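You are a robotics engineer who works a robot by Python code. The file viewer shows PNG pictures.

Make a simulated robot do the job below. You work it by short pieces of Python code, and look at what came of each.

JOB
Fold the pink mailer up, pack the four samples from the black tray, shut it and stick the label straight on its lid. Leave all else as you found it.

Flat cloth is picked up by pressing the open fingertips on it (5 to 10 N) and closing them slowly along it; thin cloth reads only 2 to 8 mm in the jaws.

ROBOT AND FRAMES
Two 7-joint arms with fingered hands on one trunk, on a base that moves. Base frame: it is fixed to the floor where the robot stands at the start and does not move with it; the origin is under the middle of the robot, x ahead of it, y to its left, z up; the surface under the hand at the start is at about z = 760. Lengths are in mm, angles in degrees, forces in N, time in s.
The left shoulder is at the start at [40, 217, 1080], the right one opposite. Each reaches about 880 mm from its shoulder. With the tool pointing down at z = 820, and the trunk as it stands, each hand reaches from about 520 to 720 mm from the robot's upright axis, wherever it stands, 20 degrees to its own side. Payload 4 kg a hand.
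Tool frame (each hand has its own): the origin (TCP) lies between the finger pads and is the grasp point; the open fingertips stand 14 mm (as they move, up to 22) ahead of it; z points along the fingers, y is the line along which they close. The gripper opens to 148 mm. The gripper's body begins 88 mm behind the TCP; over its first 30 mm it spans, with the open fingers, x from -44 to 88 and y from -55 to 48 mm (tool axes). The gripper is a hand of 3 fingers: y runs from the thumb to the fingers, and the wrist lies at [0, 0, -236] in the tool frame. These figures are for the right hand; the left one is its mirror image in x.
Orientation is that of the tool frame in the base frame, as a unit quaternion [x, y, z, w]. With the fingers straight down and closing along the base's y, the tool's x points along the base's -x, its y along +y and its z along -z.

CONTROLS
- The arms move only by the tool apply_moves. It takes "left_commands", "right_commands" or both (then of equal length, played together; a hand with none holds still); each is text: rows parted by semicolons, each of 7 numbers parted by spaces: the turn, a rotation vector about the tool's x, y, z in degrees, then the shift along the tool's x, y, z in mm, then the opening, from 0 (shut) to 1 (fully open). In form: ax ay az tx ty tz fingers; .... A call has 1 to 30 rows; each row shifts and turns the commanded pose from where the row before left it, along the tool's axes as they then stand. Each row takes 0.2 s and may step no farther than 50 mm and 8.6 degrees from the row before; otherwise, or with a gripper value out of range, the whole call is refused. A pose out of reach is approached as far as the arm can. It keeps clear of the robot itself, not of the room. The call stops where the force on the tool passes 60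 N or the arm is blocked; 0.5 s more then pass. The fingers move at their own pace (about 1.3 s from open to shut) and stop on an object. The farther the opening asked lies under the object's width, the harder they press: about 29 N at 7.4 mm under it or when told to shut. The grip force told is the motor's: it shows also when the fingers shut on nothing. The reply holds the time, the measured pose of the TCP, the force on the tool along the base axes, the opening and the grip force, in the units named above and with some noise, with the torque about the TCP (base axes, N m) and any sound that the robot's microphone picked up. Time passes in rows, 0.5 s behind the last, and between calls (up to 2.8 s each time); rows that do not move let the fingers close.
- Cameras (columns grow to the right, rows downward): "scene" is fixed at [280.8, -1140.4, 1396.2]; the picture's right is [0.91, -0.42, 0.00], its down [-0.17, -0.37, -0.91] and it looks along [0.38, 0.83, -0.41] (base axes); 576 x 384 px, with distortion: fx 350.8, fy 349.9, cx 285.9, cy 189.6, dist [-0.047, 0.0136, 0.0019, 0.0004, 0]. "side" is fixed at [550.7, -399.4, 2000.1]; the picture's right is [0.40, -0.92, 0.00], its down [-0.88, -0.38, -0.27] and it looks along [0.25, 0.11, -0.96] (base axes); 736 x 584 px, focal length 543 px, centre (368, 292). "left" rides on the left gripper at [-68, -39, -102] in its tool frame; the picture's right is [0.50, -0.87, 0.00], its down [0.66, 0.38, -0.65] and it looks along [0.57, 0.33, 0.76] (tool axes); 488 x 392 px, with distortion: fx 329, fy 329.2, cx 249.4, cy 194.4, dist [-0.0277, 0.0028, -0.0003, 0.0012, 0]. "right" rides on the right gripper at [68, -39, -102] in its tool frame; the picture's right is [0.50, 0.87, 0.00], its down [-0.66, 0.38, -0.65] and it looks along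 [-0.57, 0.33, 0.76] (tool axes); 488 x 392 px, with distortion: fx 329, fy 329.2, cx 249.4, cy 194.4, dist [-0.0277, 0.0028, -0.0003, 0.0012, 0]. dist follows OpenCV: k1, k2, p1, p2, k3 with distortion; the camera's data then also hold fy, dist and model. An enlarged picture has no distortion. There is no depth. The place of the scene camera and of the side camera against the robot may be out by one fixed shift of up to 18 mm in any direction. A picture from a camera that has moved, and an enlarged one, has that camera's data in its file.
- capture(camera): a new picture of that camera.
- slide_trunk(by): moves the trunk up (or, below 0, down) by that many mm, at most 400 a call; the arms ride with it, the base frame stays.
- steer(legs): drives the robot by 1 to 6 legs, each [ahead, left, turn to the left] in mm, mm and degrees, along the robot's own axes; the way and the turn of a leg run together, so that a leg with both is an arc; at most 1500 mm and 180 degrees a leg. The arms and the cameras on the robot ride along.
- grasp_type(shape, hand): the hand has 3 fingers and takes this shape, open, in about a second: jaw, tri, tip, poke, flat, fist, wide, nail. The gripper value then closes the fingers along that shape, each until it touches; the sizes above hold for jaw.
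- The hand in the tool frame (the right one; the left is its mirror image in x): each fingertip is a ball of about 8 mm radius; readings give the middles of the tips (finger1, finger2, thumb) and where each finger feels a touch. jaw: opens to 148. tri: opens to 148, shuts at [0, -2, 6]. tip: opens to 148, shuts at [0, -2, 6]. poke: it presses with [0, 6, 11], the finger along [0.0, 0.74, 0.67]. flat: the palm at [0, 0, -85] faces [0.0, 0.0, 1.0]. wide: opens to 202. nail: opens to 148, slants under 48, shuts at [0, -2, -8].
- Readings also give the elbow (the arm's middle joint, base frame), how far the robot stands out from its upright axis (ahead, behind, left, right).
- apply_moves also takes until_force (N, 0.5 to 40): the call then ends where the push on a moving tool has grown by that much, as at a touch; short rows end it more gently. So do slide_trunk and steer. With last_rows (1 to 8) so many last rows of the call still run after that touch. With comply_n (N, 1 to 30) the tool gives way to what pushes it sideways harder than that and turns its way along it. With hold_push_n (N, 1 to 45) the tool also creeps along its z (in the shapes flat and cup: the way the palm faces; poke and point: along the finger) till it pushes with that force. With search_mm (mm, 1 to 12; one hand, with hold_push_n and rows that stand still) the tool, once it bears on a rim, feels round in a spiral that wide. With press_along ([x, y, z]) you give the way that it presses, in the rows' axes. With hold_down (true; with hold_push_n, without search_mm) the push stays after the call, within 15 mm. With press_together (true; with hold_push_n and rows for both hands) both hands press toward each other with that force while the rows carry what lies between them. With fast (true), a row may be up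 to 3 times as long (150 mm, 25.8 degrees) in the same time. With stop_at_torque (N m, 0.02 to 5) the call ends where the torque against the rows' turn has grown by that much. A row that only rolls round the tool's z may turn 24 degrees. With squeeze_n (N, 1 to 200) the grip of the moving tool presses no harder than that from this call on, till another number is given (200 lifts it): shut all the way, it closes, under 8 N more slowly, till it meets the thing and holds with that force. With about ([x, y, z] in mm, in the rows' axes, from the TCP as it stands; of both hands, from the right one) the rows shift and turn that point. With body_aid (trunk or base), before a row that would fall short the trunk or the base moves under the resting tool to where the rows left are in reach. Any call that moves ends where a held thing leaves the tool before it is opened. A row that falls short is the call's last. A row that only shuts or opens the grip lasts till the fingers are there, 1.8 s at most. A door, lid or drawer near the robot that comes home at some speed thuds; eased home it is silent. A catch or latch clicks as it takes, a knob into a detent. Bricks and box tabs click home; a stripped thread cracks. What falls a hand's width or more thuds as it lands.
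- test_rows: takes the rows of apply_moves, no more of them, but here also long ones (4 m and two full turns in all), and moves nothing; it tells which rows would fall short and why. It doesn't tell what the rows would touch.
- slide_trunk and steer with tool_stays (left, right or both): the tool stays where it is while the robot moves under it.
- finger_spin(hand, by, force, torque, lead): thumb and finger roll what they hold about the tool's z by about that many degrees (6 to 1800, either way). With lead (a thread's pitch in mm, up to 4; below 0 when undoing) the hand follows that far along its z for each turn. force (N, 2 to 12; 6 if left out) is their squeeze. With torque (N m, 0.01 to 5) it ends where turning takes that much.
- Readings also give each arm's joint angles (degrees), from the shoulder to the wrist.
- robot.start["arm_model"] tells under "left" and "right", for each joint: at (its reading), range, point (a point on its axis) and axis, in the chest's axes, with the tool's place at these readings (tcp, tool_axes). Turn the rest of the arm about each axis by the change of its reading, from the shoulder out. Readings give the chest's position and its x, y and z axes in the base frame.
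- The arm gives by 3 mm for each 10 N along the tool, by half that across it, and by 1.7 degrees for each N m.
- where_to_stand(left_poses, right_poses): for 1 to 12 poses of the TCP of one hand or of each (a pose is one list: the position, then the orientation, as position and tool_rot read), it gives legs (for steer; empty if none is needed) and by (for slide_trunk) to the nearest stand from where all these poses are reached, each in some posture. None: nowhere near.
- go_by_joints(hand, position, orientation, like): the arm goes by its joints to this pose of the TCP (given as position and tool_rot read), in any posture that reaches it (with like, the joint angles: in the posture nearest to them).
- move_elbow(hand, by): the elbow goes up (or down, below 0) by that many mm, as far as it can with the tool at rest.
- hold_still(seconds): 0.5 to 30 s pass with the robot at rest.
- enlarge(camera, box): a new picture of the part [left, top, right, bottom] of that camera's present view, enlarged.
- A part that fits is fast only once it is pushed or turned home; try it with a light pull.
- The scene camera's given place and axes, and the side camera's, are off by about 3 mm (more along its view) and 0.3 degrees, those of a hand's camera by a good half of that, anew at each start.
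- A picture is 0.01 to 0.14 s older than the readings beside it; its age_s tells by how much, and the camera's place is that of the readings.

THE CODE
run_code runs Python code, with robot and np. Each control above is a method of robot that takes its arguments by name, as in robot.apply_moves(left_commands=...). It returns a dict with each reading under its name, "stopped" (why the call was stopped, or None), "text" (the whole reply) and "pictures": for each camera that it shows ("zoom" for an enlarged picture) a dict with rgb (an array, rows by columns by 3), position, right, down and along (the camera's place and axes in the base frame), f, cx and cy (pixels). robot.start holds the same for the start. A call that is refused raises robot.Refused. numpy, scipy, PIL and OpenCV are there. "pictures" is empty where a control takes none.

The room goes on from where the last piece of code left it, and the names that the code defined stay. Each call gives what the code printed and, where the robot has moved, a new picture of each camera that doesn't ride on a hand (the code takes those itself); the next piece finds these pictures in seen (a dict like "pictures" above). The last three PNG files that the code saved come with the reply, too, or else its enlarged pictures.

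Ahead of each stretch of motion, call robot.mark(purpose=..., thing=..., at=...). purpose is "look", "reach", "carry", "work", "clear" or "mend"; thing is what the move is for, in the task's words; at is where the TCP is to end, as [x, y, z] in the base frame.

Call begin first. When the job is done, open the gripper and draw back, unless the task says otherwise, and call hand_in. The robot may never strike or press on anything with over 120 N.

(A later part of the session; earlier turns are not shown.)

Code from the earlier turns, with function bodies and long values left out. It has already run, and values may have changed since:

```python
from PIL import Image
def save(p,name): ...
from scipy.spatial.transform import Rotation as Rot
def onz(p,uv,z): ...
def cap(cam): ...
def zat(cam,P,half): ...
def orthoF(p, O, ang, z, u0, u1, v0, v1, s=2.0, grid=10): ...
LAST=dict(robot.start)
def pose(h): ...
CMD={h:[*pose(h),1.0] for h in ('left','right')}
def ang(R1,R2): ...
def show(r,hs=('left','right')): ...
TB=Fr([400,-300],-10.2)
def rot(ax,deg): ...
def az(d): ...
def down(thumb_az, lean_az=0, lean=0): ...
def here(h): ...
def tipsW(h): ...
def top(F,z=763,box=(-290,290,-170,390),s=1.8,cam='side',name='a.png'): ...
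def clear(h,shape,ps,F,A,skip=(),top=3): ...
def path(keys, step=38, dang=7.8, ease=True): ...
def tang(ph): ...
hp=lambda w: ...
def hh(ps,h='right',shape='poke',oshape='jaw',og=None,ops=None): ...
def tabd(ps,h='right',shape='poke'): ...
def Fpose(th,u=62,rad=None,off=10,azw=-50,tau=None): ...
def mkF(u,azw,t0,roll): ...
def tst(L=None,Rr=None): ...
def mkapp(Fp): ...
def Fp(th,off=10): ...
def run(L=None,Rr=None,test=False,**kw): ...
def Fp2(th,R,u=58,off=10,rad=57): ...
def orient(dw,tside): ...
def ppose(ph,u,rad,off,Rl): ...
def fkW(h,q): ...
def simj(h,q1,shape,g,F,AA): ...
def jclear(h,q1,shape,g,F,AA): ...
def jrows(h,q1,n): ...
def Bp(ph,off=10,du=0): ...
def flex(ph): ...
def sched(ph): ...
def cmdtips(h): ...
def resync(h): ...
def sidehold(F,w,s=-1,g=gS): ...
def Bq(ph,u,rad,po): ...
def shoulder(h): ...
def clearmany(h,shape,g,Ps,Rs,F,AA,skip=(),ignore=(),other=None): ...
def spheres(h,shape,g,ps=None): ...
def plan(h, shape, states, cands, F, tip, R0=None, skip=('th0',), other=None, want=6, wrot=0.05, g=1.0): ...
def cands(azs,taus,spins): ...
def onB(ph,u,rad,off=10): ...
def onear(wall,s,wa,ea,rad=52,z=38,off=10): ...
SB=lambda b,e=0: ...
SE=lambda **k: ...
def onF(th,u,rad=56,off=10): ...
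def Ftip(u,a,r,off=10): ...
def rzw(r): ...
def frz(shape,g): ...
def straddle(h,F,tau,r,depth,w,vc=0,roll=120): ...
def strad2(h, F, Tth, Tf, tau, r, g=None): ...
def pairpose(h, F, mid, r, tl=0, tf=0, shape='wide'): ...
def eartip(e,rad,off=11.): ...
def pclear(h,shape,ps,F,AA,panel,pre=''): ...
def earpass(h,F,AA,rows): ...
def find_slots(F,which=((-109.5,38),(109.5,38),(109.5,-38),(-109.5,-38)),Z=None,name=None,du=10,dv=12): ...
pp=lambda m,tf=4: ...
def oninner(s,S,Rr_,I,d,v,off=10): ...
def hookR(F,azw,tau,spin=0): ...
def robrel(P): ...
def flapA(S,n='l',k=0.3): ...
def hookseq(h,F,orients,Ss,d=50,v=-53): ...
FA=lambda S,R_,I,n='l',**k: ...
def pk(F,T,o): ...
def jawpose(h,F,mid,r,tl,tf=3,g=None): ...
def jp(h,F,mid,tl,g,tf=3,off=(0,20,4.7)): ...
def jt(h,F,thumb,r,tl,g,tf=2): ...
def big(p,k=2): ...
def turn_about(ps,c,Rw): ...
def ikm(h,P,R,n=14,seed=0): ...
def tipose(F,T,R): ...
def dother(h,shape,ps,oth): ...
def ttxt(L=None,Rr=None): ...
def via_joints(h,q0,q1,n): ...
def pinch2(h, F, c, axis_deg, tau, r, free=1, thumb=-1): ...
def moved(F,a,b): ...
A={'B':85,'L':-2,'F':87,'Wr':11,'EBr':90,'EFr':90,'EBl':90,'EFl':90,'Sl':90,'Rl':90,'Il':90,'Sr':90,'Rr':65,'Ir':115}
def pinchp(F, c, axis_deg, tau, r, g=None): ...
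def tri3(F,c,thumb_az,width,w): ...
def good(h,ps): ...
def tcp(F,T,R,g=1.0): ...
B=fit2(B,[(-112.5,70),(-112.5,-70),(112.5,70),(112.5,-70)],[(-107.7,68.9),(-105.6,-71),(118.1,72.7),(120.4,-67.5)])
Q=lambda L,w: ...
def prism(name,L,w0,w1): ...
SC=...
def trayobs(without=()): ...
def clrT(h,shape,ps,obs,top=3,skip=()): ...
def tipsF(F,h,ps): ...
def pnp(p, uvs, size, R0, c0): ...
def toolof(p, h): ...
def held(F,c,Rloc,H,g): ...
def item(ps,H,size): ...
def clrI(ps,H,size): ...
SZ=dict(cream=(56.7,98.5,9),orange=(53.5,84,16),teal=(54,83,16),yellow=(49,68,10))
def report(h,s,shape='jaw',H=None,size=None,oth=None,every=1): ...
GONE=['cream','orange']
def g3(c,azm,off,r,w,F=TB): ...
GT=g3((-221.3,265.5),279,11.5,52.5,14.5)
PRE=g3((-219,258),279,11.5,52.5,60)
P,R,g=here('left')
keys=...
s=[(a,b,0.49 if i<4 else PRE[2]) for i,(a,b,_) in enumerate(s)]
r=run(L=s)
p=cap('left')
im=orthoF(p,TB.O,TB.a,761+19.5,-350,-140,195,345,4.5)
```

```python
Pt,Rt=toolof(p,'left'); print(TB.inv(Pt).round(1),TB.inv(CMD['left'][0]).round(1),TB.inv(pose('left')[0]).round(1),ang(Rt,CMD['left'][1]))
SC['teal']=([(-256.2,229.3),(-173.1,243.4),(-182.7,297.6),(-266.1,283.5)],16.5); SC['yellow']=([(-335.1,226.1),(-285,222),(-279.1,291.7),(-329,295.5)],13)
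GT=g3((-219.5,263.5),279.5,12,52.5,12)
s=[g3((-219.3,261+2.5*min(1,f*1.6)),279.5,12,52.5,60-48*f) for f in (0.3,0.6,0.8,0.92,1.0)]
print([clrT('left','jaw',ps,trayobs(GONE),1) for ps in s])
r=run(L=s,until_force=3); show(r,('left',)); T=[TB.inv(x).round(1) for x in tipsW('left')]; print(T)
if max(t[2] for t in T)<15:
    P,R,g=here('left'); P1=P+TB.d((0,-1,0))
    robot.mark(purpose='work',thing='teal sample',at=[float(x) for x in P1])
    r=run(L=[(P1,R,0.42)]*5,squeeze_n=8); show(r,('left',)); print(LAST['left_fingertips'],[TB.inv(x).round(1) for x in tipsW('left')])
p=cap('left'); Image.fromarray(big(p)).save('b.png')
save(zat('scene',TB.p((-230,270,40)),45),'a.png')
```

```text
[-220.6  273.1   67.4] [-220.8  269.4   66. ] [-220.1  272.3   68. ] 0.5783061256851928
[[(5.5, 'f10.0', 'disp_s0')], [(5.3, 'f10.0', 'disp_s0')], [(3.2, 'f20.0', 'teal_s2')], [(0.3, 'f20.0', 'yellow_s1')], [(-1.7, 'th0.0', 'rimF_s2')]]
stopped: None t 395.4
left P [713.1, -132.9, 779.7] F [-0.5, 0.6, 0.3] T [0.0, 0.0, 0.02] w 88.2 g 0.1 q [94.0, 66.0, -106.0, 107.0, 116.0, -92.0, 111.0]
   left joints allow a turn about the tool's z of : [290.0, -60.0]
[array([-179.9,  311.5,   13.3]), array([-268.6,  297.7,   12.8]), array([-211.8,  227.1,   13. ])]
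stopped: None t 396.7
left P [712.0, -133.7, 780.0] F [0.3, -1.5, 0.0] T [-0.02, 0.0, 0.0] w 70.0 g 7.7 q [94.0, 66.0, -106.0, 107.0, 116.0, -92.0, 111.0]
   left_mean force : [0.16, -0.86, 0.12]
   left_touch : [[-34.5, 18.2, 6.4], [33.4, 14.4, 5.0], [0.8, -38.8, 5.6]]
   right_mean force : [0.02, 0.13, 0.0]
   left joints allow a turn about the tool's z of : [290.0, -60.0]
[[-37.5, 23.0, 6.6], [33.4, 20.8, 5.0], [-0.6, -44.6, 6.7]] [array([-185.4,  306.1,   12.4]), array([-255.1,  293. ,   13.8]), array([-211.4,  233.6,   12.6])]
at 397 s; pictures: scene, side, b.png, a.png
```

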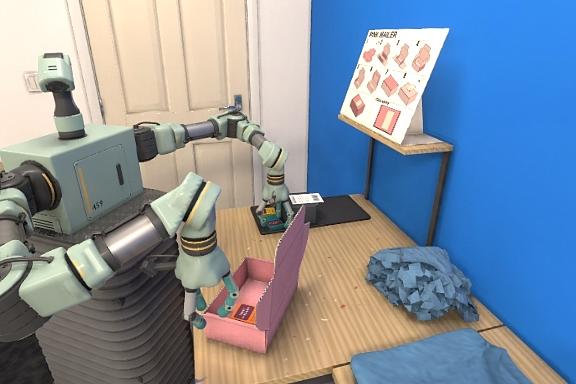

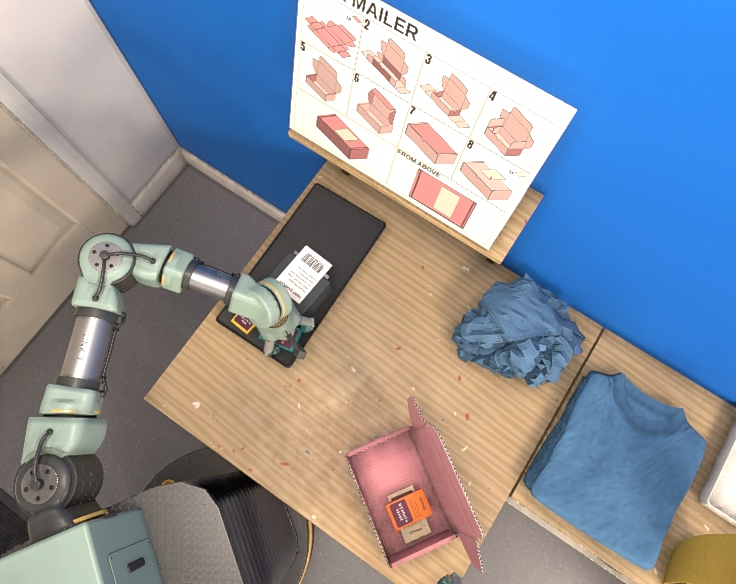

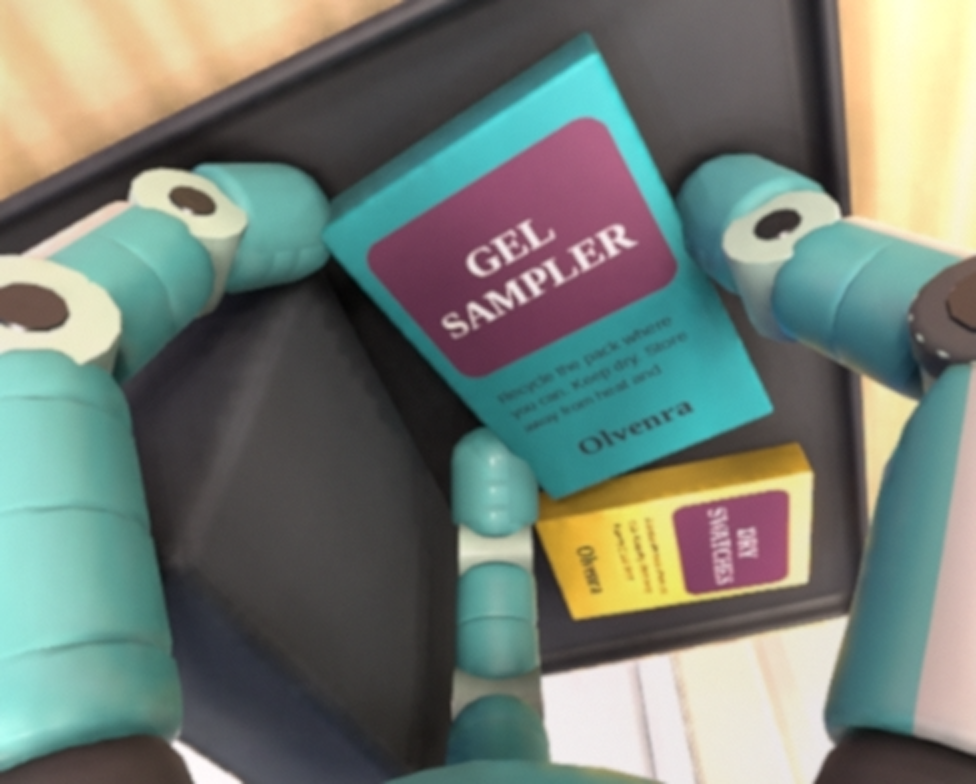

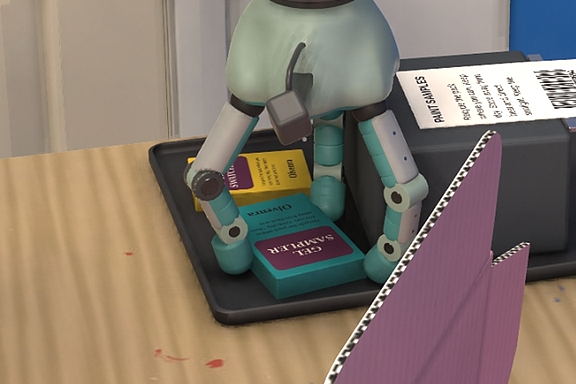

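```python
c,Rs,e=pnp(p,np.array([(773,411),(598,52),(326,237),(555,498)])/2-0.25,(84.2,55.2),TB.M,TB.p((-219,264,17)))
print(TB.inv(c),np.degrees(Rot.from_matrix(TB.M.T@Rs).as_rotvec()).round(1),e)
Pt,Rt=toolof(p,'left'); print(TB.inv(Pt).round(1),TB.inv(CMD['left'][0]).round(1),TB.inv(pose('left')[0]).round(1),ang(Rt,CMD['left'][1]))
yaw=np.degrees(Rot.from_matrix(TB.M.T@Rs).as_rotvec())[2]
HT=(Rt.T@(c-Pt),Rt.T@(TB.M@rot('w',yaw))); print(HT[0]); SZ['teal']=(84.2,55.2,16)
GONE=['cream','orange','teal']; g=0.42
P,R,_=here('left')
keys=[(P+TB.d((1,-4,14)),R,g),held(TB,(-205,248,62),rot('w',yaw-3),HT,g),held(TB,(-130,228,112),rot('w',yaw-30),HT,g),
 held(B,(-170,-15,128),rot('w',-55),HT,g),held(B,(-70,-3,120),rot('w',-83),HT,g),held(B,(-43,1,85),rot('w',-90),HT,g),held(B,(-42,2,46),rot('w',-90),HT,g)]
s=[(P+TB.d((0,-2,5)),R,g),keys[0]]+path(keys,step=34,dang=7); report('left',s,H=HT,size=SZ['teal'],every=2); print(ttxt(L=s))
for gg in (0.42,0.56):
    ps=held(B,(-42,2,18),rot('w',-90),HT,gg); print(clear('left','jaw',ps,B,A,top=6),tipsF(B,'left',ps))
```

```text
[-223.94252142  263.45264728   13.79129854] [ 0.3  1.4 11.6] 1.2997414546634047
[-220.6  277.4   18.8] [-221.3  274.3   18. ] [-218.9  277.6   19. ] 0.6219788187766564
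[  5.45937622 -13.24564782   5.02448688]
0 [-221.  272.   23.] [  95   66 -107  108  116  -94  113] 0.2 [(1.8, 'f10.5', 'disp_s0')] [(9.0, 'f10.0', 'table')] (5.1, 'rimF_s2') 461.6
2 [-206.  264.   60.] [ 100   65 -106  110  122  -99  115] 0.0 [(20.7, 'f21.0', 'disp_s0')] [(46.4, 'f10.0', 'table')] (31.4, 'rimR_top') 440.3
4 [-167.  251.   96.] [ 104   59 -104  111  128 -103  110] 0.0 [(29.3, 'f20.0', 'disp_s0')] [(81.9, 'f20.0', 'table')] (43.6, 'disp_s0') 397.4
6 [-125.  240.  116.] [ 104   53 -102  109  131 -105  102] 0.0 [(58.1, 'f20.5', 'disp_s0')] [(101.8, 'f20.0', 'table')] (53.3, 'disp_s0') 359.6
8 [-90. 233. 122.] [ 103   48  -99  107  132 -107   92] 0.0 [(93.4, 'f20.5', 'disp_s0')] [(107.7, 'f20.0', 'table')] (84.1, 'disp_s0') 335.2
10 [-59. 228. 126.] [ 101   43  -97  103  133 -109   82] 0.0 [(126.9, 'th0.0', 'rimR_s0')] [(103.9, 'f10.5', 'Rl')] (105.6, 'rimR_s1') 312.0
12 [-28. 224. 130.] [  99   38  -94  100  134 -111   71] 0.0 [(144.4, 'th0.0', 'rimR_s0')] [(81.3, 'f10.0', 'Rl')] (82.5, 'Rl') 283.2
14 [  3. 219. 132.] [  98   33  -91   95  134 -114   60] 0.0 [(164.8, 'th0.0', 'rimR_s0')] [(62.3, 'f10.0', 'Rl')] (61.2, 'Rl') 253.8
16 [ 36. 211. 133.] [  96   28  -88   91  134 -116   49] 0.0 [(189.6, 'th0.0', 'rimR_s0')] [(36.4, 'f22.0', 'Wl')] (44.8, 'Rl') 221.5
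18 [ 74. 195. 132.] [  94   22  -86   87  134 -119   39] 0.0 [(221.3, 'th0.5', 'rimR_s0')] [(27.3, 'f22.0', 'Wl')] (40.3, 'Rl') 180.7
20 [117. 168. 128.] [  92   15  -83   82  133 -121   29] 0.0 [(259.8, 'th0.5', 'rimR_s0')] [(29.5, 'f22.0', 'L')] (36.3, 'Il') 129.9
22 [155. 145.  99.] [  87    8  -81   77  127 -122   19] 0.0 [(288.6, 'th1.0', 'rimR_s0')] [(28.6, 'f22.0', 'L')] (32.8, 'F') 90.2
24 [159. 144.  51.] [  81    7  -80   76  120 -120   15] 0.3 [(277.9, 'th2.0', 'rimR_s0')] [(13.7, 'f11.5', 'F')] (28.0, 'base') 98.1
OK
[(5.7, 'f12.0', 'F'), (5.9, 'f10.0', 'base'), (5.9, 'f20.0', 'base'), (6.1, 'th0.0', 'base'), (7.6, 'th2.0', 'Il'), (7.7, 'th2.0', 'Rl')] {'th0.0': [-68.1, -2.3, 17.1], 'f10.0': [-11.1, -38.8, 16.9], 'f20.0': [-7.9, 28.8, 16.9], 'wrist': [-28.0, -3.8, 259.0], 'cam': [-74.9, -75.9, 129.2]}
[(2.6, 'f12.0', 'F'), (4.0, 'th2.0', 'Il'), (4.0, 'th2.0', 'Rl'), (4.8, 'f11.5', 'F'), (5.8, 'f20.0', 'base'), (5.9, 'f10.0', 'base')] {'th0.0': [-78.4, -1.8, 17.2], 'f10.0': [-6.3, -48.0, 16.9], 'f20.0': [-2.4, 37.6, 16.8], 'wrist': [-28.0, -3.8, 259.0], 'cam': [-74.9, -75.9, 129.2]}
at 397 s; pictures: scene, side
```

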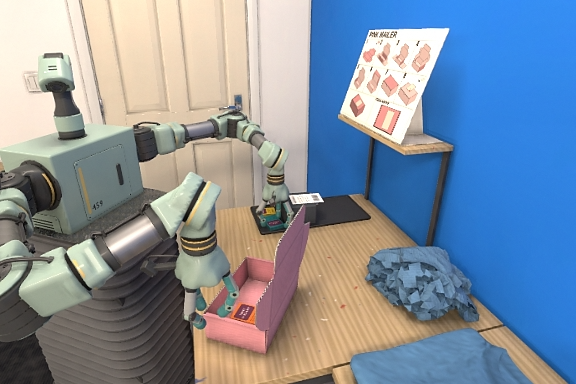

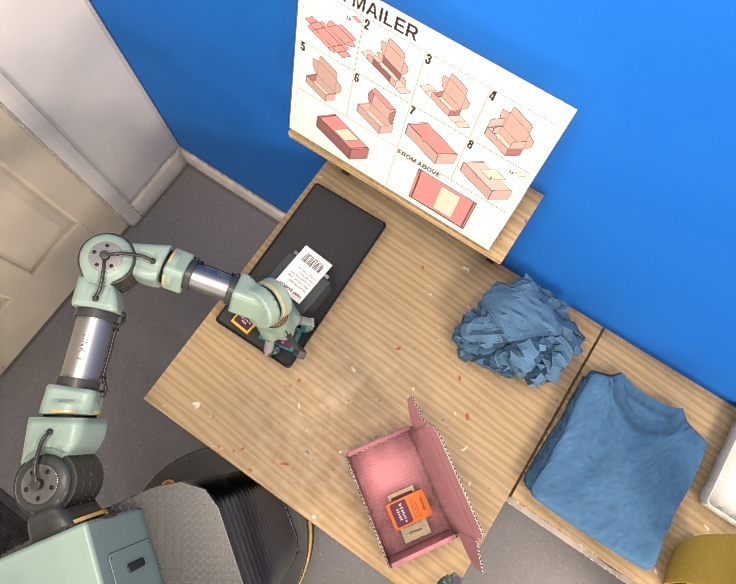

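```python
HT=(np.array([4.5,-12.5,2.5]),HT[1])
keys=[(P+TB.d((1,-4,14)),R,g),held(TB,(-205,248,64),rot('w',yaw-3),HT,g),held(TB,(-130,228,114),rot('w',yaw-30),HT,g),
 held(B,(-170,-15,130),rot('w',-55),HT,g),held(B,(-70,0,122),rot('w',-83),HT,g),held(B,(-43,5,87),rot('w',-90),HT,g),held(B,(-42,6,48),rot('w',-90),HT,g)]
s=[(P+TB.d((0,-2,5)),R,g),keys[0]]+path(keys,step=34,dang=7); t=ttxt(L=s); print(t)
if t=='OK':
    robot.mark(purpose='carry',thing='teal sample',at=[float(x) for x in s[-1][0]-[0,0,30]])
    r=run(L=s); show(r,('left',)); print([B.inv(x).round(1) for x in tipsW('left')])
    p=cap('left'); Image.fromarray(big(p)).save('b.png')
    save(zat('scene',B.p((0,0,60)),70),'a.png')
```

```text
OK
stopped: None t 403.3
left P [517.3, -485.5, 813.0] F [0.0, 0.2, -0.6] T [0.0, -0.01, -0.02] w 70.7 g 7.7 q [81.0, 7.0, -79.0, 75.0, 120.0, -120.0, 14.0]
   left_touch : [[-34.4, 15.7, 5.3], [33.6, 12.1, 6.0], [-0.2, -41.5, 5.8]]
   left joints allow a turn about the tool's z of : [200.0, -200.0]
[array([ -9. , -36.5,  46.4]), array([-8.5, 33.9, 46.1]), array([-74.7,   3. ,  46.4])]
at 403 s; pictures: scene, side, b.png, a.png
```

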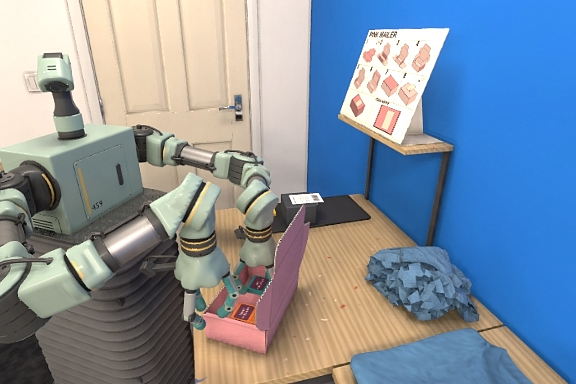

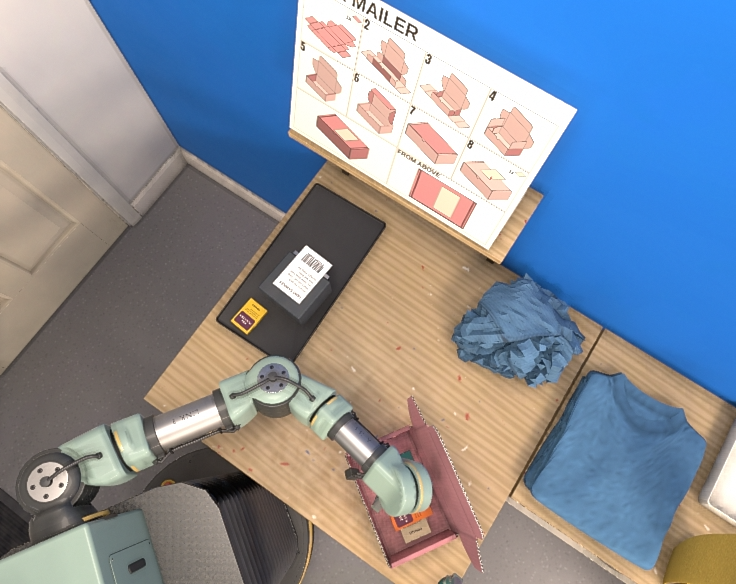

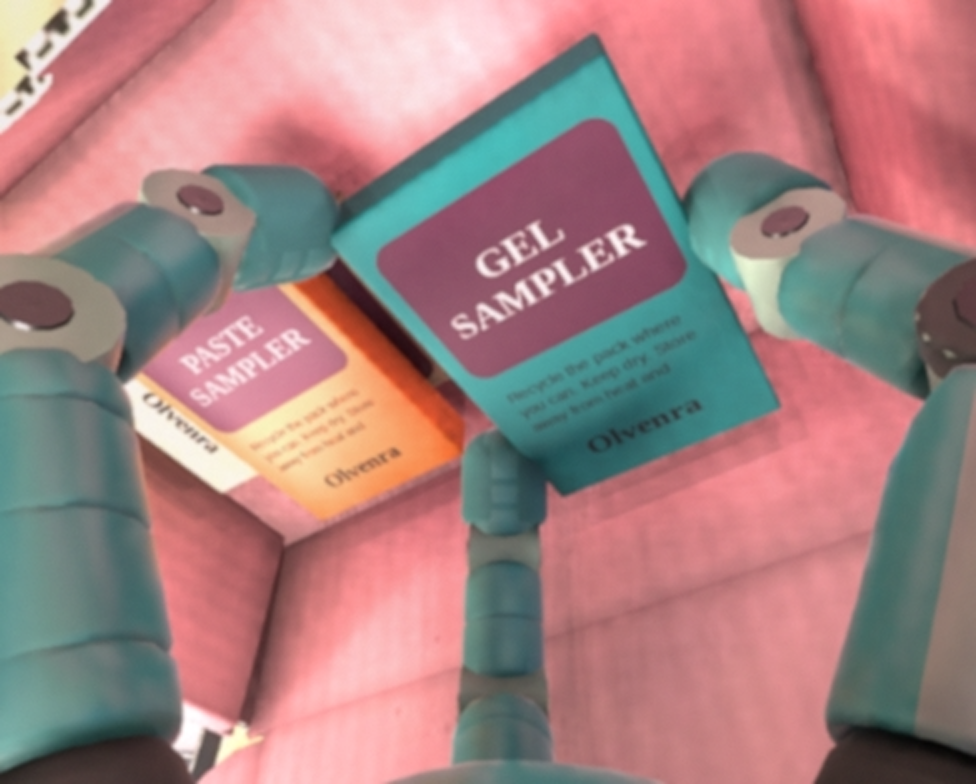

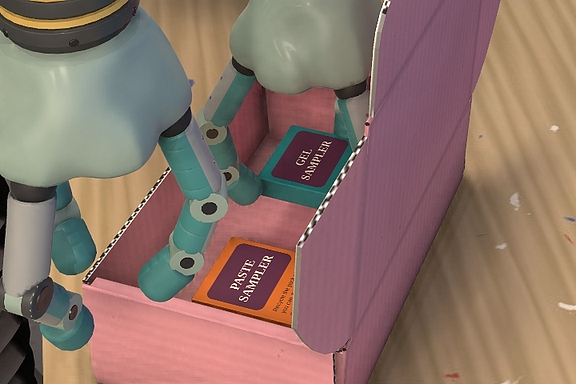

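```python
P,R,g=here('left'); d=B.d((-1,2.5,0))
r=run(L=[(P+d*min(1,z/15)+[0,0,-z],R,g) for z in (10,20,27,32,37)],until_force=2); show(r,('left',)); print([B.inv(x).round(1) for x in tipsW('left')])
if r['stopped'] and B.inv(tipsW('left')[1])[2]<18:
    P,R,g=here('left')
    robot.mark(purpose='clear',thing='teal sample',at=[float(x) for x in P+[0,0,70]])
    r=run(L=[(P+[0,0,0.5],R,0.55),(P+[0,0,1],R,0.55),(P+[0,0,9],R,0.55),(P+B.d((0,0,34)),R,0.55),(P+B.d((0,0,70)),R,0.55)],squeeze_n=200); show(r,('left',))
p=cap('left'); Image.fromarray(big(p)).save('b.png')
Z2=top(TB,z=761+13,box=(-380,-130,190,370),s=4.0,name='a.png')
```

```text
stopped: stopped in row 5 (left hand): the force on the tool changed by as much as was asked; the commanded pose now lies on the row's line, as far along as the tool got t 405.6
left P [522.0, -486.2, 778.9] F [0.2, 0.5, 0.1] T [-0.05, -0.04, 0.01] w 70.8 g 8.2 q [77.0, 7.0, -79.0, 73.0, 114.0, -118.0, 11.0]
   left_touch : [[-33.9, 15.7, 6.0], [34.0, 12.4, 6.0], [0.0, -41.1, 6.2]]
   left joints allow a turn about the tool's z of : [200.0, -200.0]
   stopped in row 5 (left hand) : the force on the tool changed by as much as was asked; the commanded pose now lies on the row's line, as far along as the tool got
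[array([-11.8, -32.6,  12.3]), array([-12.7,  37.8,  11.8]), array([-77.4,   6.9,  12.3])]
stopped: None t 407.9
left P [523.1, -486.9, 849.0] F [-0.2, -1.3, -0.7] T [-0.01, 0.05, -0.02] w 81.4 g 0.2 q [86.0, 7.0, -80.0, 74.0, 125.0, -122.0, 15.0]
   left joints allow a turn about the tool's z of : [210.0, -200.0]
at 408 s; pictures: scene, side, b.png, a.png
```

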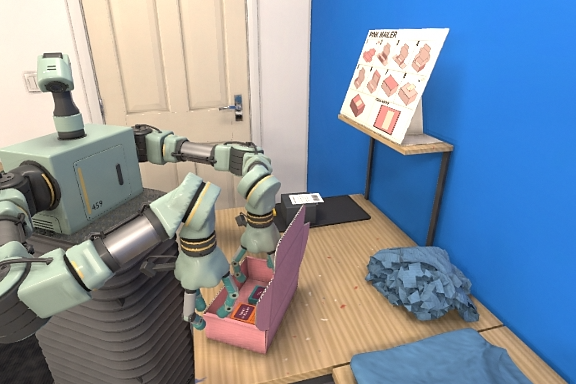

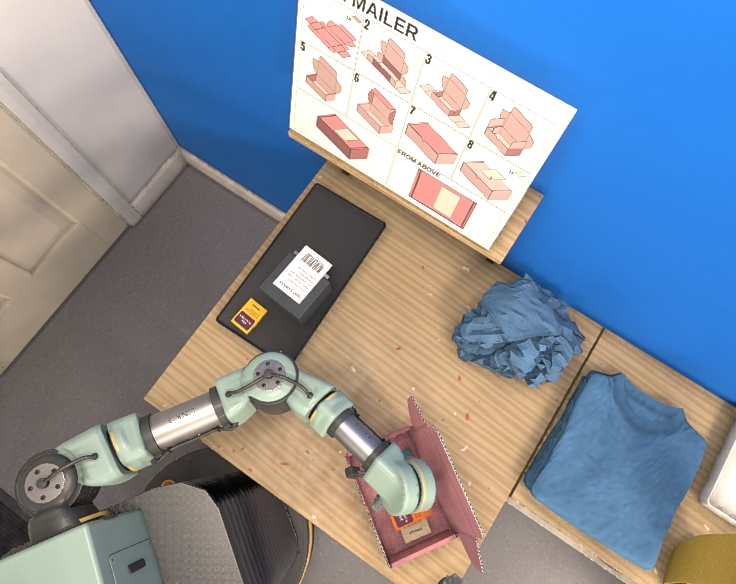

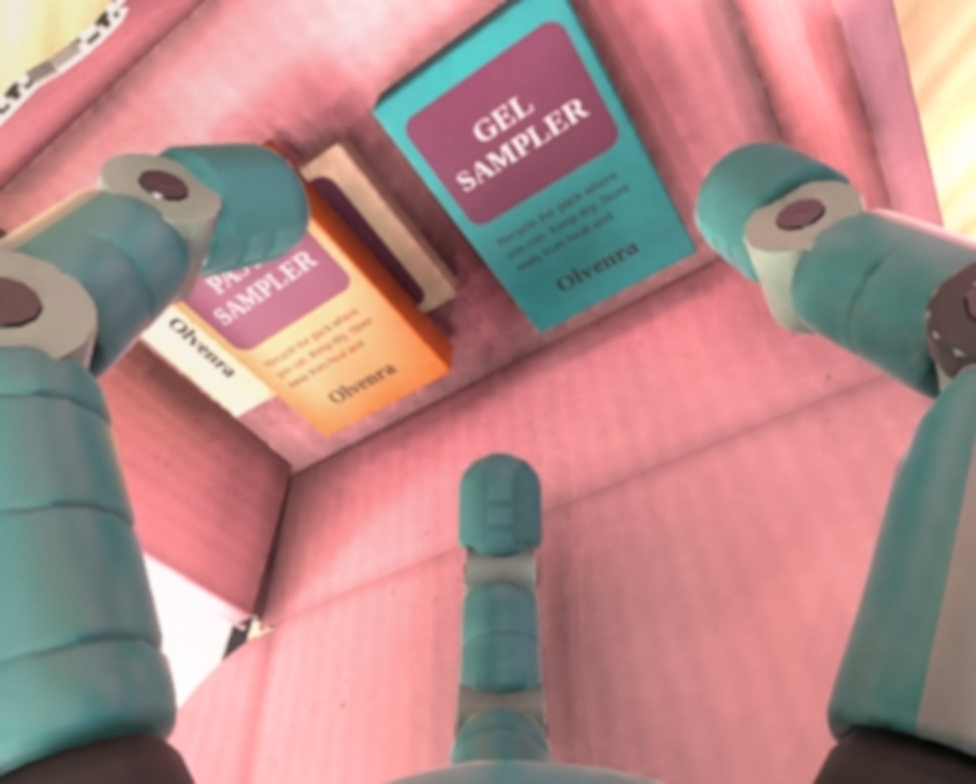

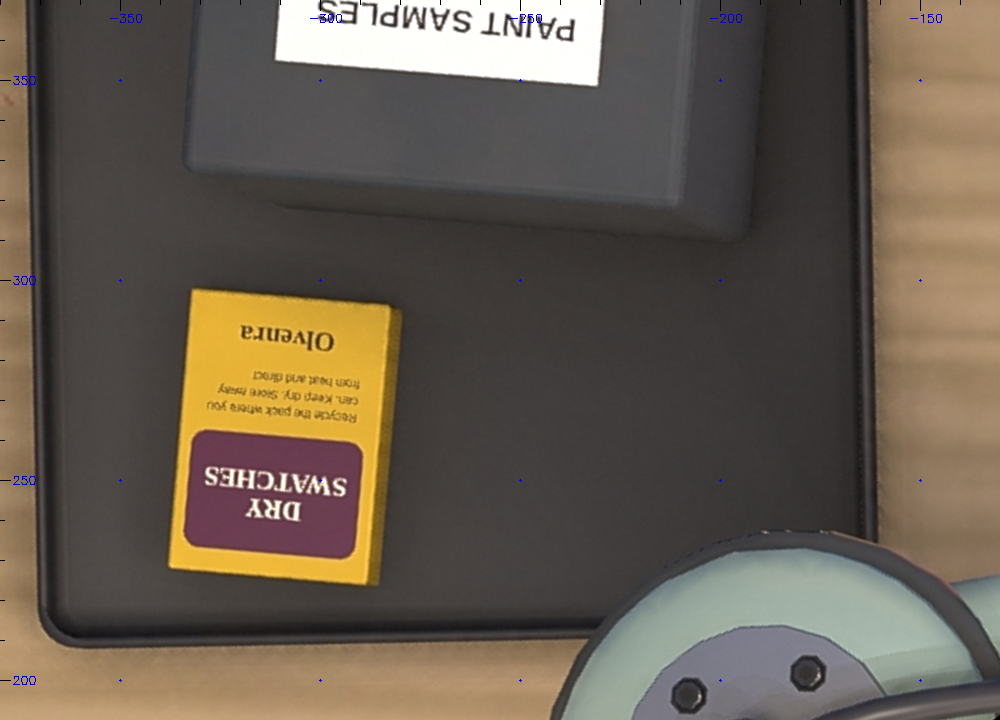

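```python
print([B.inv(onz(p,np.array(uv)/2-0.25,761+17.5)).round(1) for uv in [(378,108),(539,331),(694,251)]],[B.inv(onz(p,np.array(uv)/2-0.25,761+26.5)).round(1) for uv in [(449,369),(328,436)]])
GY=pinchp(TB,(-307,262.3,11.5),175.4,8,44); PRE=pinchp(TB,(-305,259,52),175.4,8,44)
print(clrT('left','jaw',GY,trayobs(GONE),5),tipsF(TB,'left',GY),good('left',GY))
P,R,g=here('left')
keys=[here('left'),(B.p((-60,0,122)),B.R(down(186)),0.55),(B.p((-190,-20,130)),B.R(down(215)),0.55),(TB.p((-130,215,122)),TB.R(down(228,90,3)),0.55),(TB.p((-265,232,100)),TB.R(down(258,90,7)),0.55),PRE]
s=path(keys,step=40,dang=8); s=[(a,b,0.55 if i<5 else PRE[2]) for i,(a,b,_) in enumerate(s)]; t=ttxt(L=s); print(len(s),t)
c1=min(clrT('left','jaw',ps,trayobs(GONE),1) for ps in s); c2=min(clear('left','jaw',ps,B,A,top=1) for ps in s); print(c1,c2)
if t=='OK' and c1[0][0]>12 and c2[0][0]>12:
    robot.mark(purpose='reach',thing='yellow sample',at=[float(x) for x in GY[0]])
    r=run(L=s); show(r,('left',)); print(LAST['left_fingertips'],[TB.inv(x).round(1) for x in tipsW('left')])
    p=cap('left'); Image.fromarray(big(p)).save('b.png'); Pt,Rt=toolof(p,'left'); print(TB.inv(Pt).round(1),TB.inv(CMD['left'][0]).round(1),TB.inv(pose('left')[0]).round(1))
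    im=orthoF(p,TB.O,TB.a,761+13,-380,-230,195,335,5); Image.fromarray(im).save('a.png')
```

```text
[array([-19.4, -32.8,  17.5]), array([-18.5,  49.2,  17.5]), array([-71.4,  49.3,  17.5])] [array([10.2, 40.6, 26.5]), array([63.1, 41.9, 26.5])]
[(3.8, 'f10.0', 'yellow_s1'), (3.9, 'f10.0', 'yellow_top'), (4.3, 'f20.0', 'yellow_s3'), (4.4, 'f20.0', 'yellow_top'), (8.5, 'f10.5', 'yellow_s1')] {'th0.0': [-312.2, 197.2, 20.7], 'f10.0': [-269.0, 259.2, 11.5], 'f20.0': [-345.0, 265.4, 11.5], 'wrist': [-306.0, 274.2, 254.2], 'cam': [-237.2, 207.7, 131.5]} [[73, 79, -80, 110, 125, -107, 94]]
17 OK
[(31.5, 'f20.0', 'yellow_s3')] [(19.0, 'f22.0', 'L')]
stopped: None t 412.8
left P [688.5, -41.2, 821.1] F [0.4, -0.7, 0.2] T [0.0, 0.02, 0.05] w 71.5 g 0.1 q [100.0, 79.0, -105.0, 111.0, 131.0, -107.0, 94.0]
   left joints allow a turn about the tool's z of : [270.0, -80.0]
[[-39.0, 21.5, 6.0], [38.0, 22.2, 6.5], [-0.6, -44.2, 6.2]] [array([-265.3,  255.4,   51. ]), array([-342. ,  262.1,   50.6]), array([-308.7,  193.6,   60.3])]
[-308.1  237.9   60.2] [-306.7  238.1   61. ] [-305.8  238.1   60.1]
at 413 s; pictures: scene, side, b.png, a.png
```

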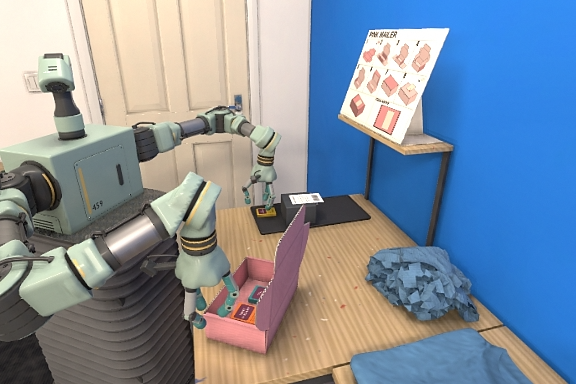

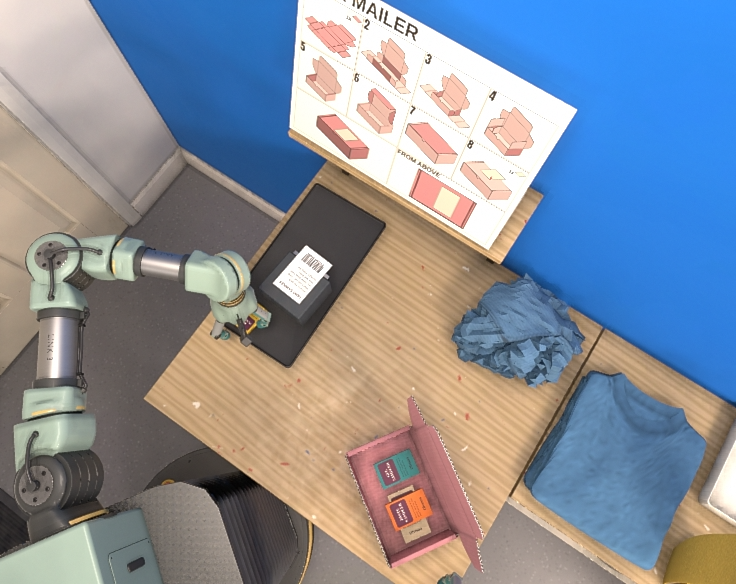

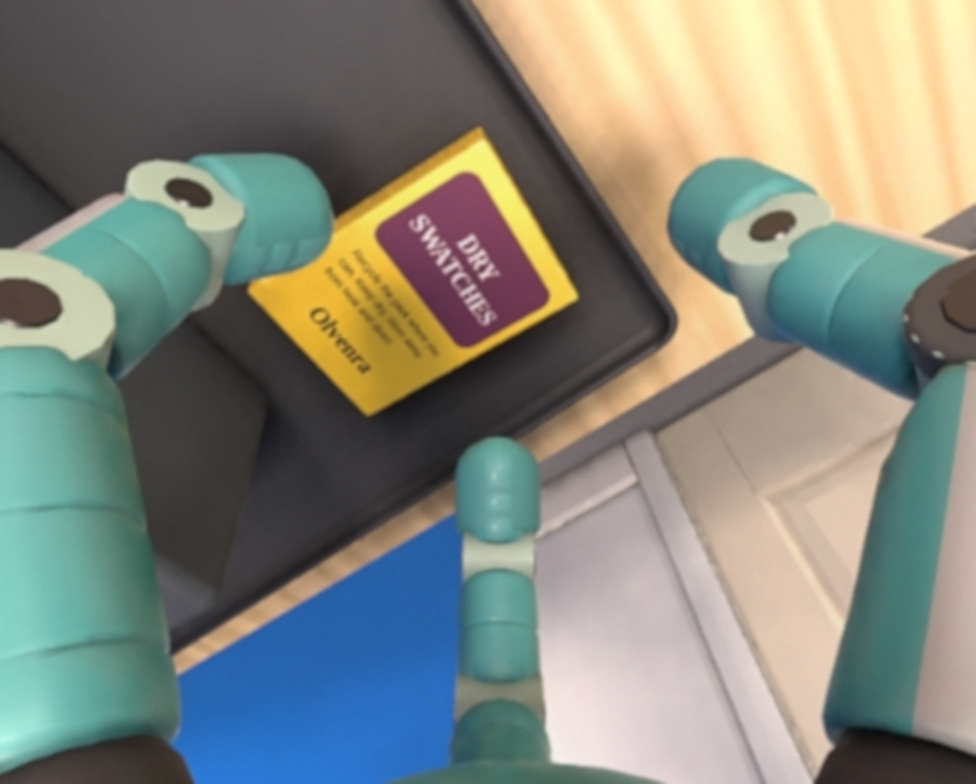

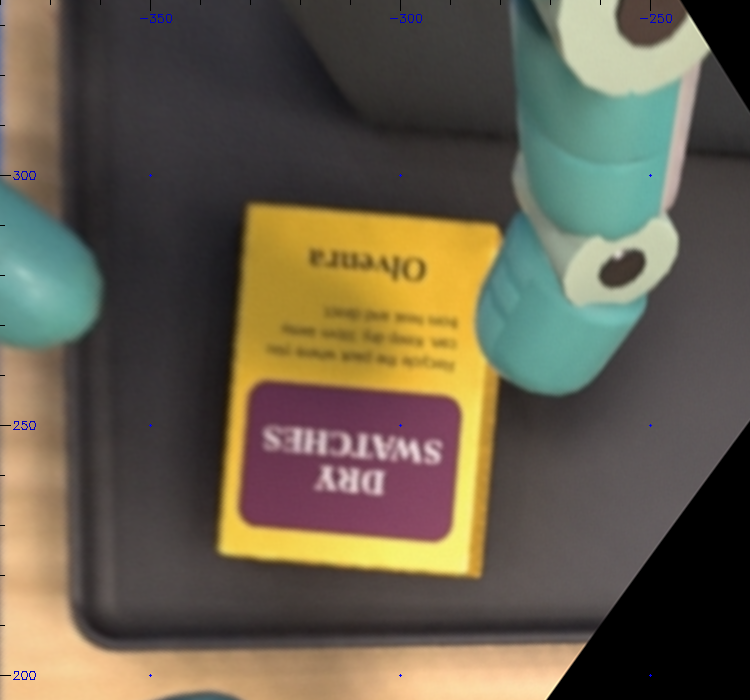

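```python
s=[pinchp(TB,(-305-2.1*min(1,f*1.6),259+1.7*min(1,f*1.6),52-43*f),175.2,8,44) for f in (0.3,0.6,0.8,0.92,1.0)]
r=run(L=s,until_force=3); show(r,('left',)); T=[TB.inv(x).round(1) for x in tipsW('left')]; print(T)
if max(T[0][2],T[1][2])<14:
    P,R,g=here('left')
    robot.mark(purpose='work',thing='yellow sample',at=[float(x) for x in P])
    r=run(L=[(P,R,0.31)]*5,squeeze_n=8); show(r,('left',)); print(LAST['left_fingertips'],[TB.inv(x).round(1) for x in tipsW('left')])
p=cap('left'); Image.fromarray(big(p)).save('b.png')
save(zat('scene',TB.p((-300,260,40)),45),'a.png')
```

```text
stopped: stopped in row 5 (left hand): the force on the tool changed by as much as was asked; the commanded pose now lies on the row's line, as far along as the tool got t 415.3
left P [692.0, -39.1, 782.9] F [-0.1, 0.4, 0.0] T [0.01, -0.02, 0.01] w 71.5 g 0.1 q [94.0, 78.0, -105.0, 110.0, 124.0, -100.0, 90.0]
   left_touch : [[-35.7, 25.5, 15.4], None, None]
   left joints allow a turn about the tool's z of : [260.0, -80.0]
   stopped in row 5 (left hand) : the force on the tool changed by as much as was asked; the commanded pose now lies on the row's line, as far along as the tool got
[array([-268. ,  258.5,   12.9]), array([-344.7,  265.2,   12.4]), array([-311.4,  196.6,   21.9])]
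stopped: None t 417.2
left P [691.8, -39.1, 783.1] F [-0.6, 0.5, -0.5] T [0.03, -0.01, 0.0] w 51.9 g 7.4 q [94.0, 78.0, -105.0, 110.0, 125.0, -100.0, 90.0]
   left_mean force : [-0.12, -0.16, -0.07]
   left_touch : [[-24.3, 13.4, 4.5], [25.6, 14.1, 4.7], None]
   right_mean force : [-0.06, -0.08, 0.08]
   left joints allow a turn about the tool's z of : [260.0, -80.0]
[[-30.0, 12.6, 5.0], [30.9, 14.9, 4.3], [0.7, -27.7, 4.2]] [array([-277.6,  250.3,   15.4]), array([-338.1,  257.6,   15.7]), array([-311.4,  213.1,   21.8])]
at 417 s; pictures: scene, side, b.png, a.png
```

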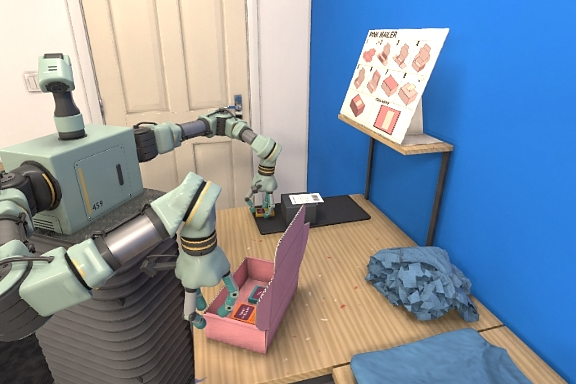

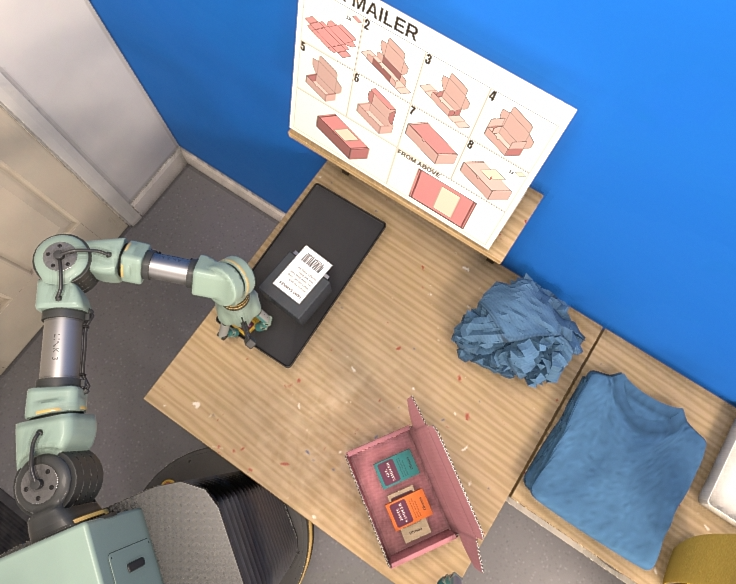

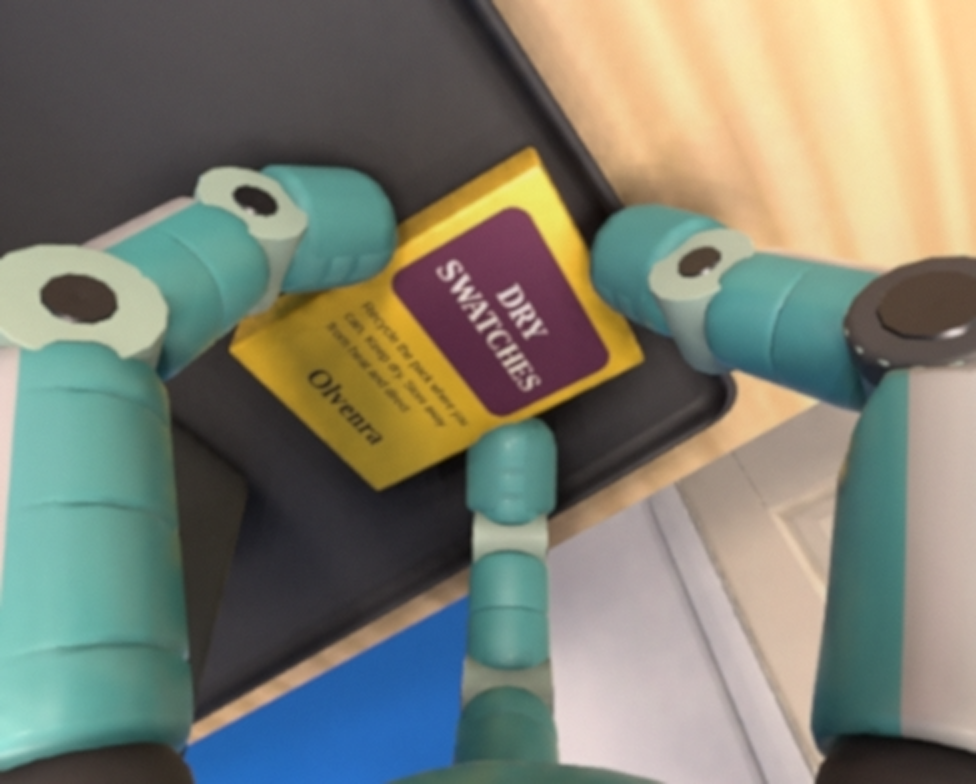

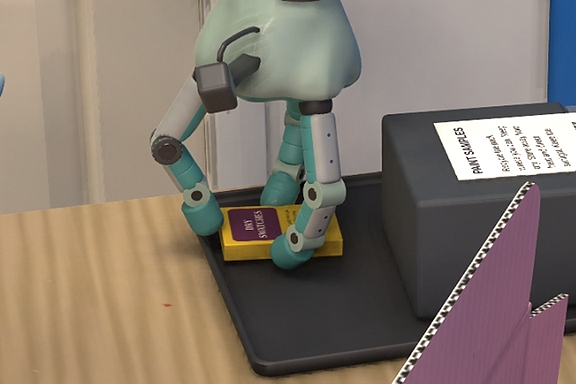

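```python
c,Rs,e=pnp(p,np.array([(643,357),(537,167),(231,349),(378,490)])/2-0.25,(49.8,70),TB.M,TB.p((-307,257,14)))
print(TB.inv(c),np.degrees(Rot.from_matrix(TB.M.T@Rs).as_rotvec()).round(1),e)
Pt,Rt=toolof(p,'left'); rv=np.degrees(Rot.from_matrix(TB.M.T@Rs).as_rotvec()); yaw=rv[2]
HY=(Rt.T@(c-Pt),Rt.T@(TB.M@rot('w',yaw)@rot('u',rv[0]*0.7))); print(HY[0]); SZ['yellow']=(49.8,70,12)
GONE=['cream','orange','teal','yellow']; g=0.31
P,R,_=here('left')
for vv,tl in ((8,0),(8,3),(11,3)):
  for gg in (0.31,0.45):
    ps=held(B,(-42,vv,30),rot('u',tl),HY,gg); print(vv,tl,gg,clear('left','jaw',ps,B,A,top=5),good('left',ps))
keys=[(P+TB.d((1,-1,14)),R,g),held(TB,(-285,240,60),rot('w',yaw-2),HY,g),held(TB,(-190,210,105),rot('w',yaw-8),HY,g),
 held(B,(-190,-20,122),rot('w',6)@rot('u',3),HY,g),held(B,(-70,-2,118),rot('u',3),HY,g),held(B,(-43,8,88),rot('u',3),HY,g),held(B,(-42,10,52),rot('u',3),HY,g)]
s=[(P+TB.d((0,0,5)),R,g),keys[0]]+path(keys,step=34,dang=7); report('left',s,H=HY,size=SZ['yellow'],every=2); print(ttxt(L=s))
```

```text
[-306.84865901  251.83851614   13.77208845] [-1.7 -0.8 -5.2] 0.6778090769039409
[-0.88091518 12.84655202  6.97710377]
8 0 0.31 [(7.2, 'f22.0', 'Il'), (7.2, 'f22.0', 'Rl'), (11.3, 'f21.5', 'Il'), (11.4, 'wrist', 'T'), (11.8, 'f22.0', 'EBl')] [[85, 7, -88, 68, 128, -114, 98]]
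8 0 0.45 [(5.0, 'f22.0', 'Il'), (5.0, 'f22.0', 'Rl'), (5.2, 'f21.5', 'Il'), (5.7, 'f21.5', 'Rl'), (8.4, 'th1.5', 'F')] [[85, 7, -88, 68, 128, -114, 98]]
8 3 0.31 [(7.7, 'f22.0', 'Il'), (7.7, 'f22.0', 'Rl'), (11.3, 'f21.5', 'Il'), (11.7, 'f21.5', 'Rl'), (12.0, 'th1.5', 'F')] [[85, 8, -87, 72, 124, -112, 101]]
8 3 0.45 [(5.2, 'f21.5', 'Il'), (5.3, 'th1.5', 'F'), (5.5, 'f21.5', 'Rl'), (5.8, 'f22.0', 'Il'), (5.8, 'f22.0', 'Rl')] [[85, 8, -87, 72, 124, -112, 101]]
11 3 0.31 [(7.7, 'f22.0', 'Il'), (7.7, 'f22.0', 'Rl'), (11.3, 'f21.5', 'Il'), (11.7, 'f21.5', 'Rl'), (12.2, 'f22.0', 'EBl')] [[84, 8, -87, 71, 124, -113, 100]]
11 3 0.45 [(5.2, 'f21.5', 'Il'), (5.5, 'f21.5', 'Rl'), (5.8, 'f22.0', 'Il'), (5.8, 'f22.0', 'Rl'), (8.3, 'th1.5', 'F')] [[84, 8, -87, 71, 124, -113, 100]]
0 [-308.  241.   27.] [  95   78 -105  110  126 -102   91] 0.1 [(8.3, 'th0.0', 'rimF_s0')] [(10.7, 'f10.0', 'table')] (0.2, 'rimF_s2') 530.2
2 [-292.  230.   64.] [ 100   77 -104  114  131 -108   98] 0.0 [(44.8, 'f10.0', 'rimF_s2')] [(47.9, 'f10.0', 'table')] (35.4, 'rimF_s0') 507.8
4 [-239.  208.   99.] [ 105   70 -103  118  137 -111  106] 0.0 [(74.3, 'f10.0', 'rimF_s2')] [(83.3, 'f10.0', 'table')] (55.8, 'disp_s0') 451.8
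6 [-176.  198.  116.] [ 105   60 -102  116  139 -109  109] 0.0 [(84.2, 'f20.5', 'disp_s0')] [(100.4, 'f10.0', 'table')] (63.0, 'disp_s0') 389.3
8 [-109.  203.  124.] [ 104   49 -101  110  139 -108  108] 0.0 [(100.3, 'f21.0', 'disp_s0')] [(108.4, 'f10.0', 'table')] (99.5, 'disp_s0') 329.6
10 [-42. 209. 129.] [ 103   38  -99  100  139 -108  105] 0.0 [(143.3, 'f20.0', 'rimR_s1')] [(95.5, 'f10.0', 'Rl')] (93.6, 'Sl') 272.4
12 [ 25. 207. 130.] [ 101   28  -98   90  138 -109  101] 0.0 [(196.7, 'f20.0', 'rimR_s1')] [(52.6, 'f10.0', 'Rl')] (48.4, 'Rl') 214.0
14 [ 85. 176. 128.] [ 100   18  -97   83  139 -109  101] 0.0 [(248.9, 'f20.0', 'rimR_s0')] [(44.4, 'th0.0', 'Il')] (35.6, 'Il') 149.3
16 [141. 153. 109.] [  98    9  -96   74  137 -108   99] 0.0 [(295.4, 'f20.5', 'rimR_s0')] [(35.7, 'f20.0', 'Il')] (37.7, 'L') 95.1
18 [149. 153.  60.] [  92    8  -97   72  130 -105   96] 0.3 [(289.5, 'f21.0', 'rimR_s0')] [(17.2, 'f21.5', 'Il')] (28.4, 'B') 96.5
OK
at 417 s; pictures: scene, side
```

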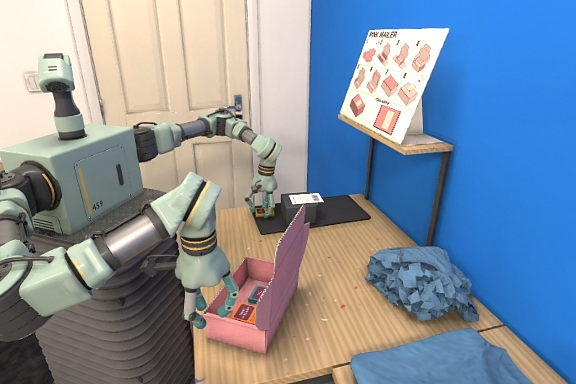

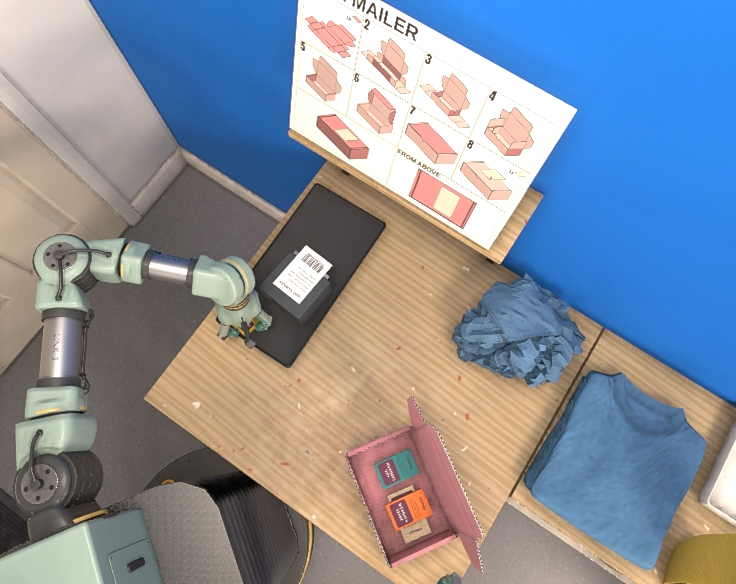

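```python
keys[-2]=held(B,(-44,7,88),rot('u',3),HY,g); keys[-1]=held(B,(-43.5,9,50),rot('u',2),HY,g)
s=[(P+TB.d((0,1,5)),R,g),keys[0]]+path(keys,step=34,dang=7); t=ttxt(L=s); print(t)
if t=='OK':
    robot.mark(purpose='carry',thing='yellow sample',at=[float(x) for x in s[-1][0]-[0,0,20]])
    r=run(L=s); show(r,('left',)); print([B.inv(x).round(1) for x in tipsW('left')])
    p=cap('left'); Image.fromarray(big(p)).save('b.png')
    if not r['stopped'] and r['left_grip_force']>5:
        P,R,g=here('left')
        r=run(L=[(P+[0,0,-z],R,g) for z in (8,15,20,24,28)],until_force=2); show(r,('left',)); print([B.inv(x).round(1) for x in tipsW('left')])
    p=cap('left'); Image.fromarray(big(p)).save('c.png')
    save(zat('scene',B.p((0,0,60)),70),'a.png')
```

```text
OK
stopped: None t 422.6
left P [521.9, -472.0, 821.1] F [0.3, 0.2, 0.1] T [-0.03, -0.02, 0.0] w 52.1 g 7.9 q [92.0, 8.0, -98.0, 73.0, 131.0, -103.0, 96.0]
   left_touch : [[-25.0, 12.7, 5.1], [25.2, 14.1, 4.9], None]
   left joints allow a turn about the tool's z of : [300.0, -110.0]
[array([-11.9,   6.7,  54.1]), array([-72.8,   8.2,  53.1]), array([-42.7, -33.3,  58.3])]
stopped: None t 424.3
left P [520.1, -470.6, 793.1] F [-0.4, 0.4, -0.3] T [-0.01, 0.02, -0.03] w 52.1 g 8.5 q [89.0, 8.0, -98.0, 73.0, 127.0, -101.0, 94.0]
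   left_touch : [[-25.0, 12.3, 5.3], [24.5, 13.8, 5.5], [-0.2, -22.5, 6.8]]
   left joints allow a turn about the tool's z of : [290.0, -110.0]
[array([-11.7,   4.4,  26. ]), array([-72.6,   5.9,  25.2]), array([-41.1, -36.1,  31.4])]
at 424 s; pictures: scene, side, b.png, c.png, a.png
```

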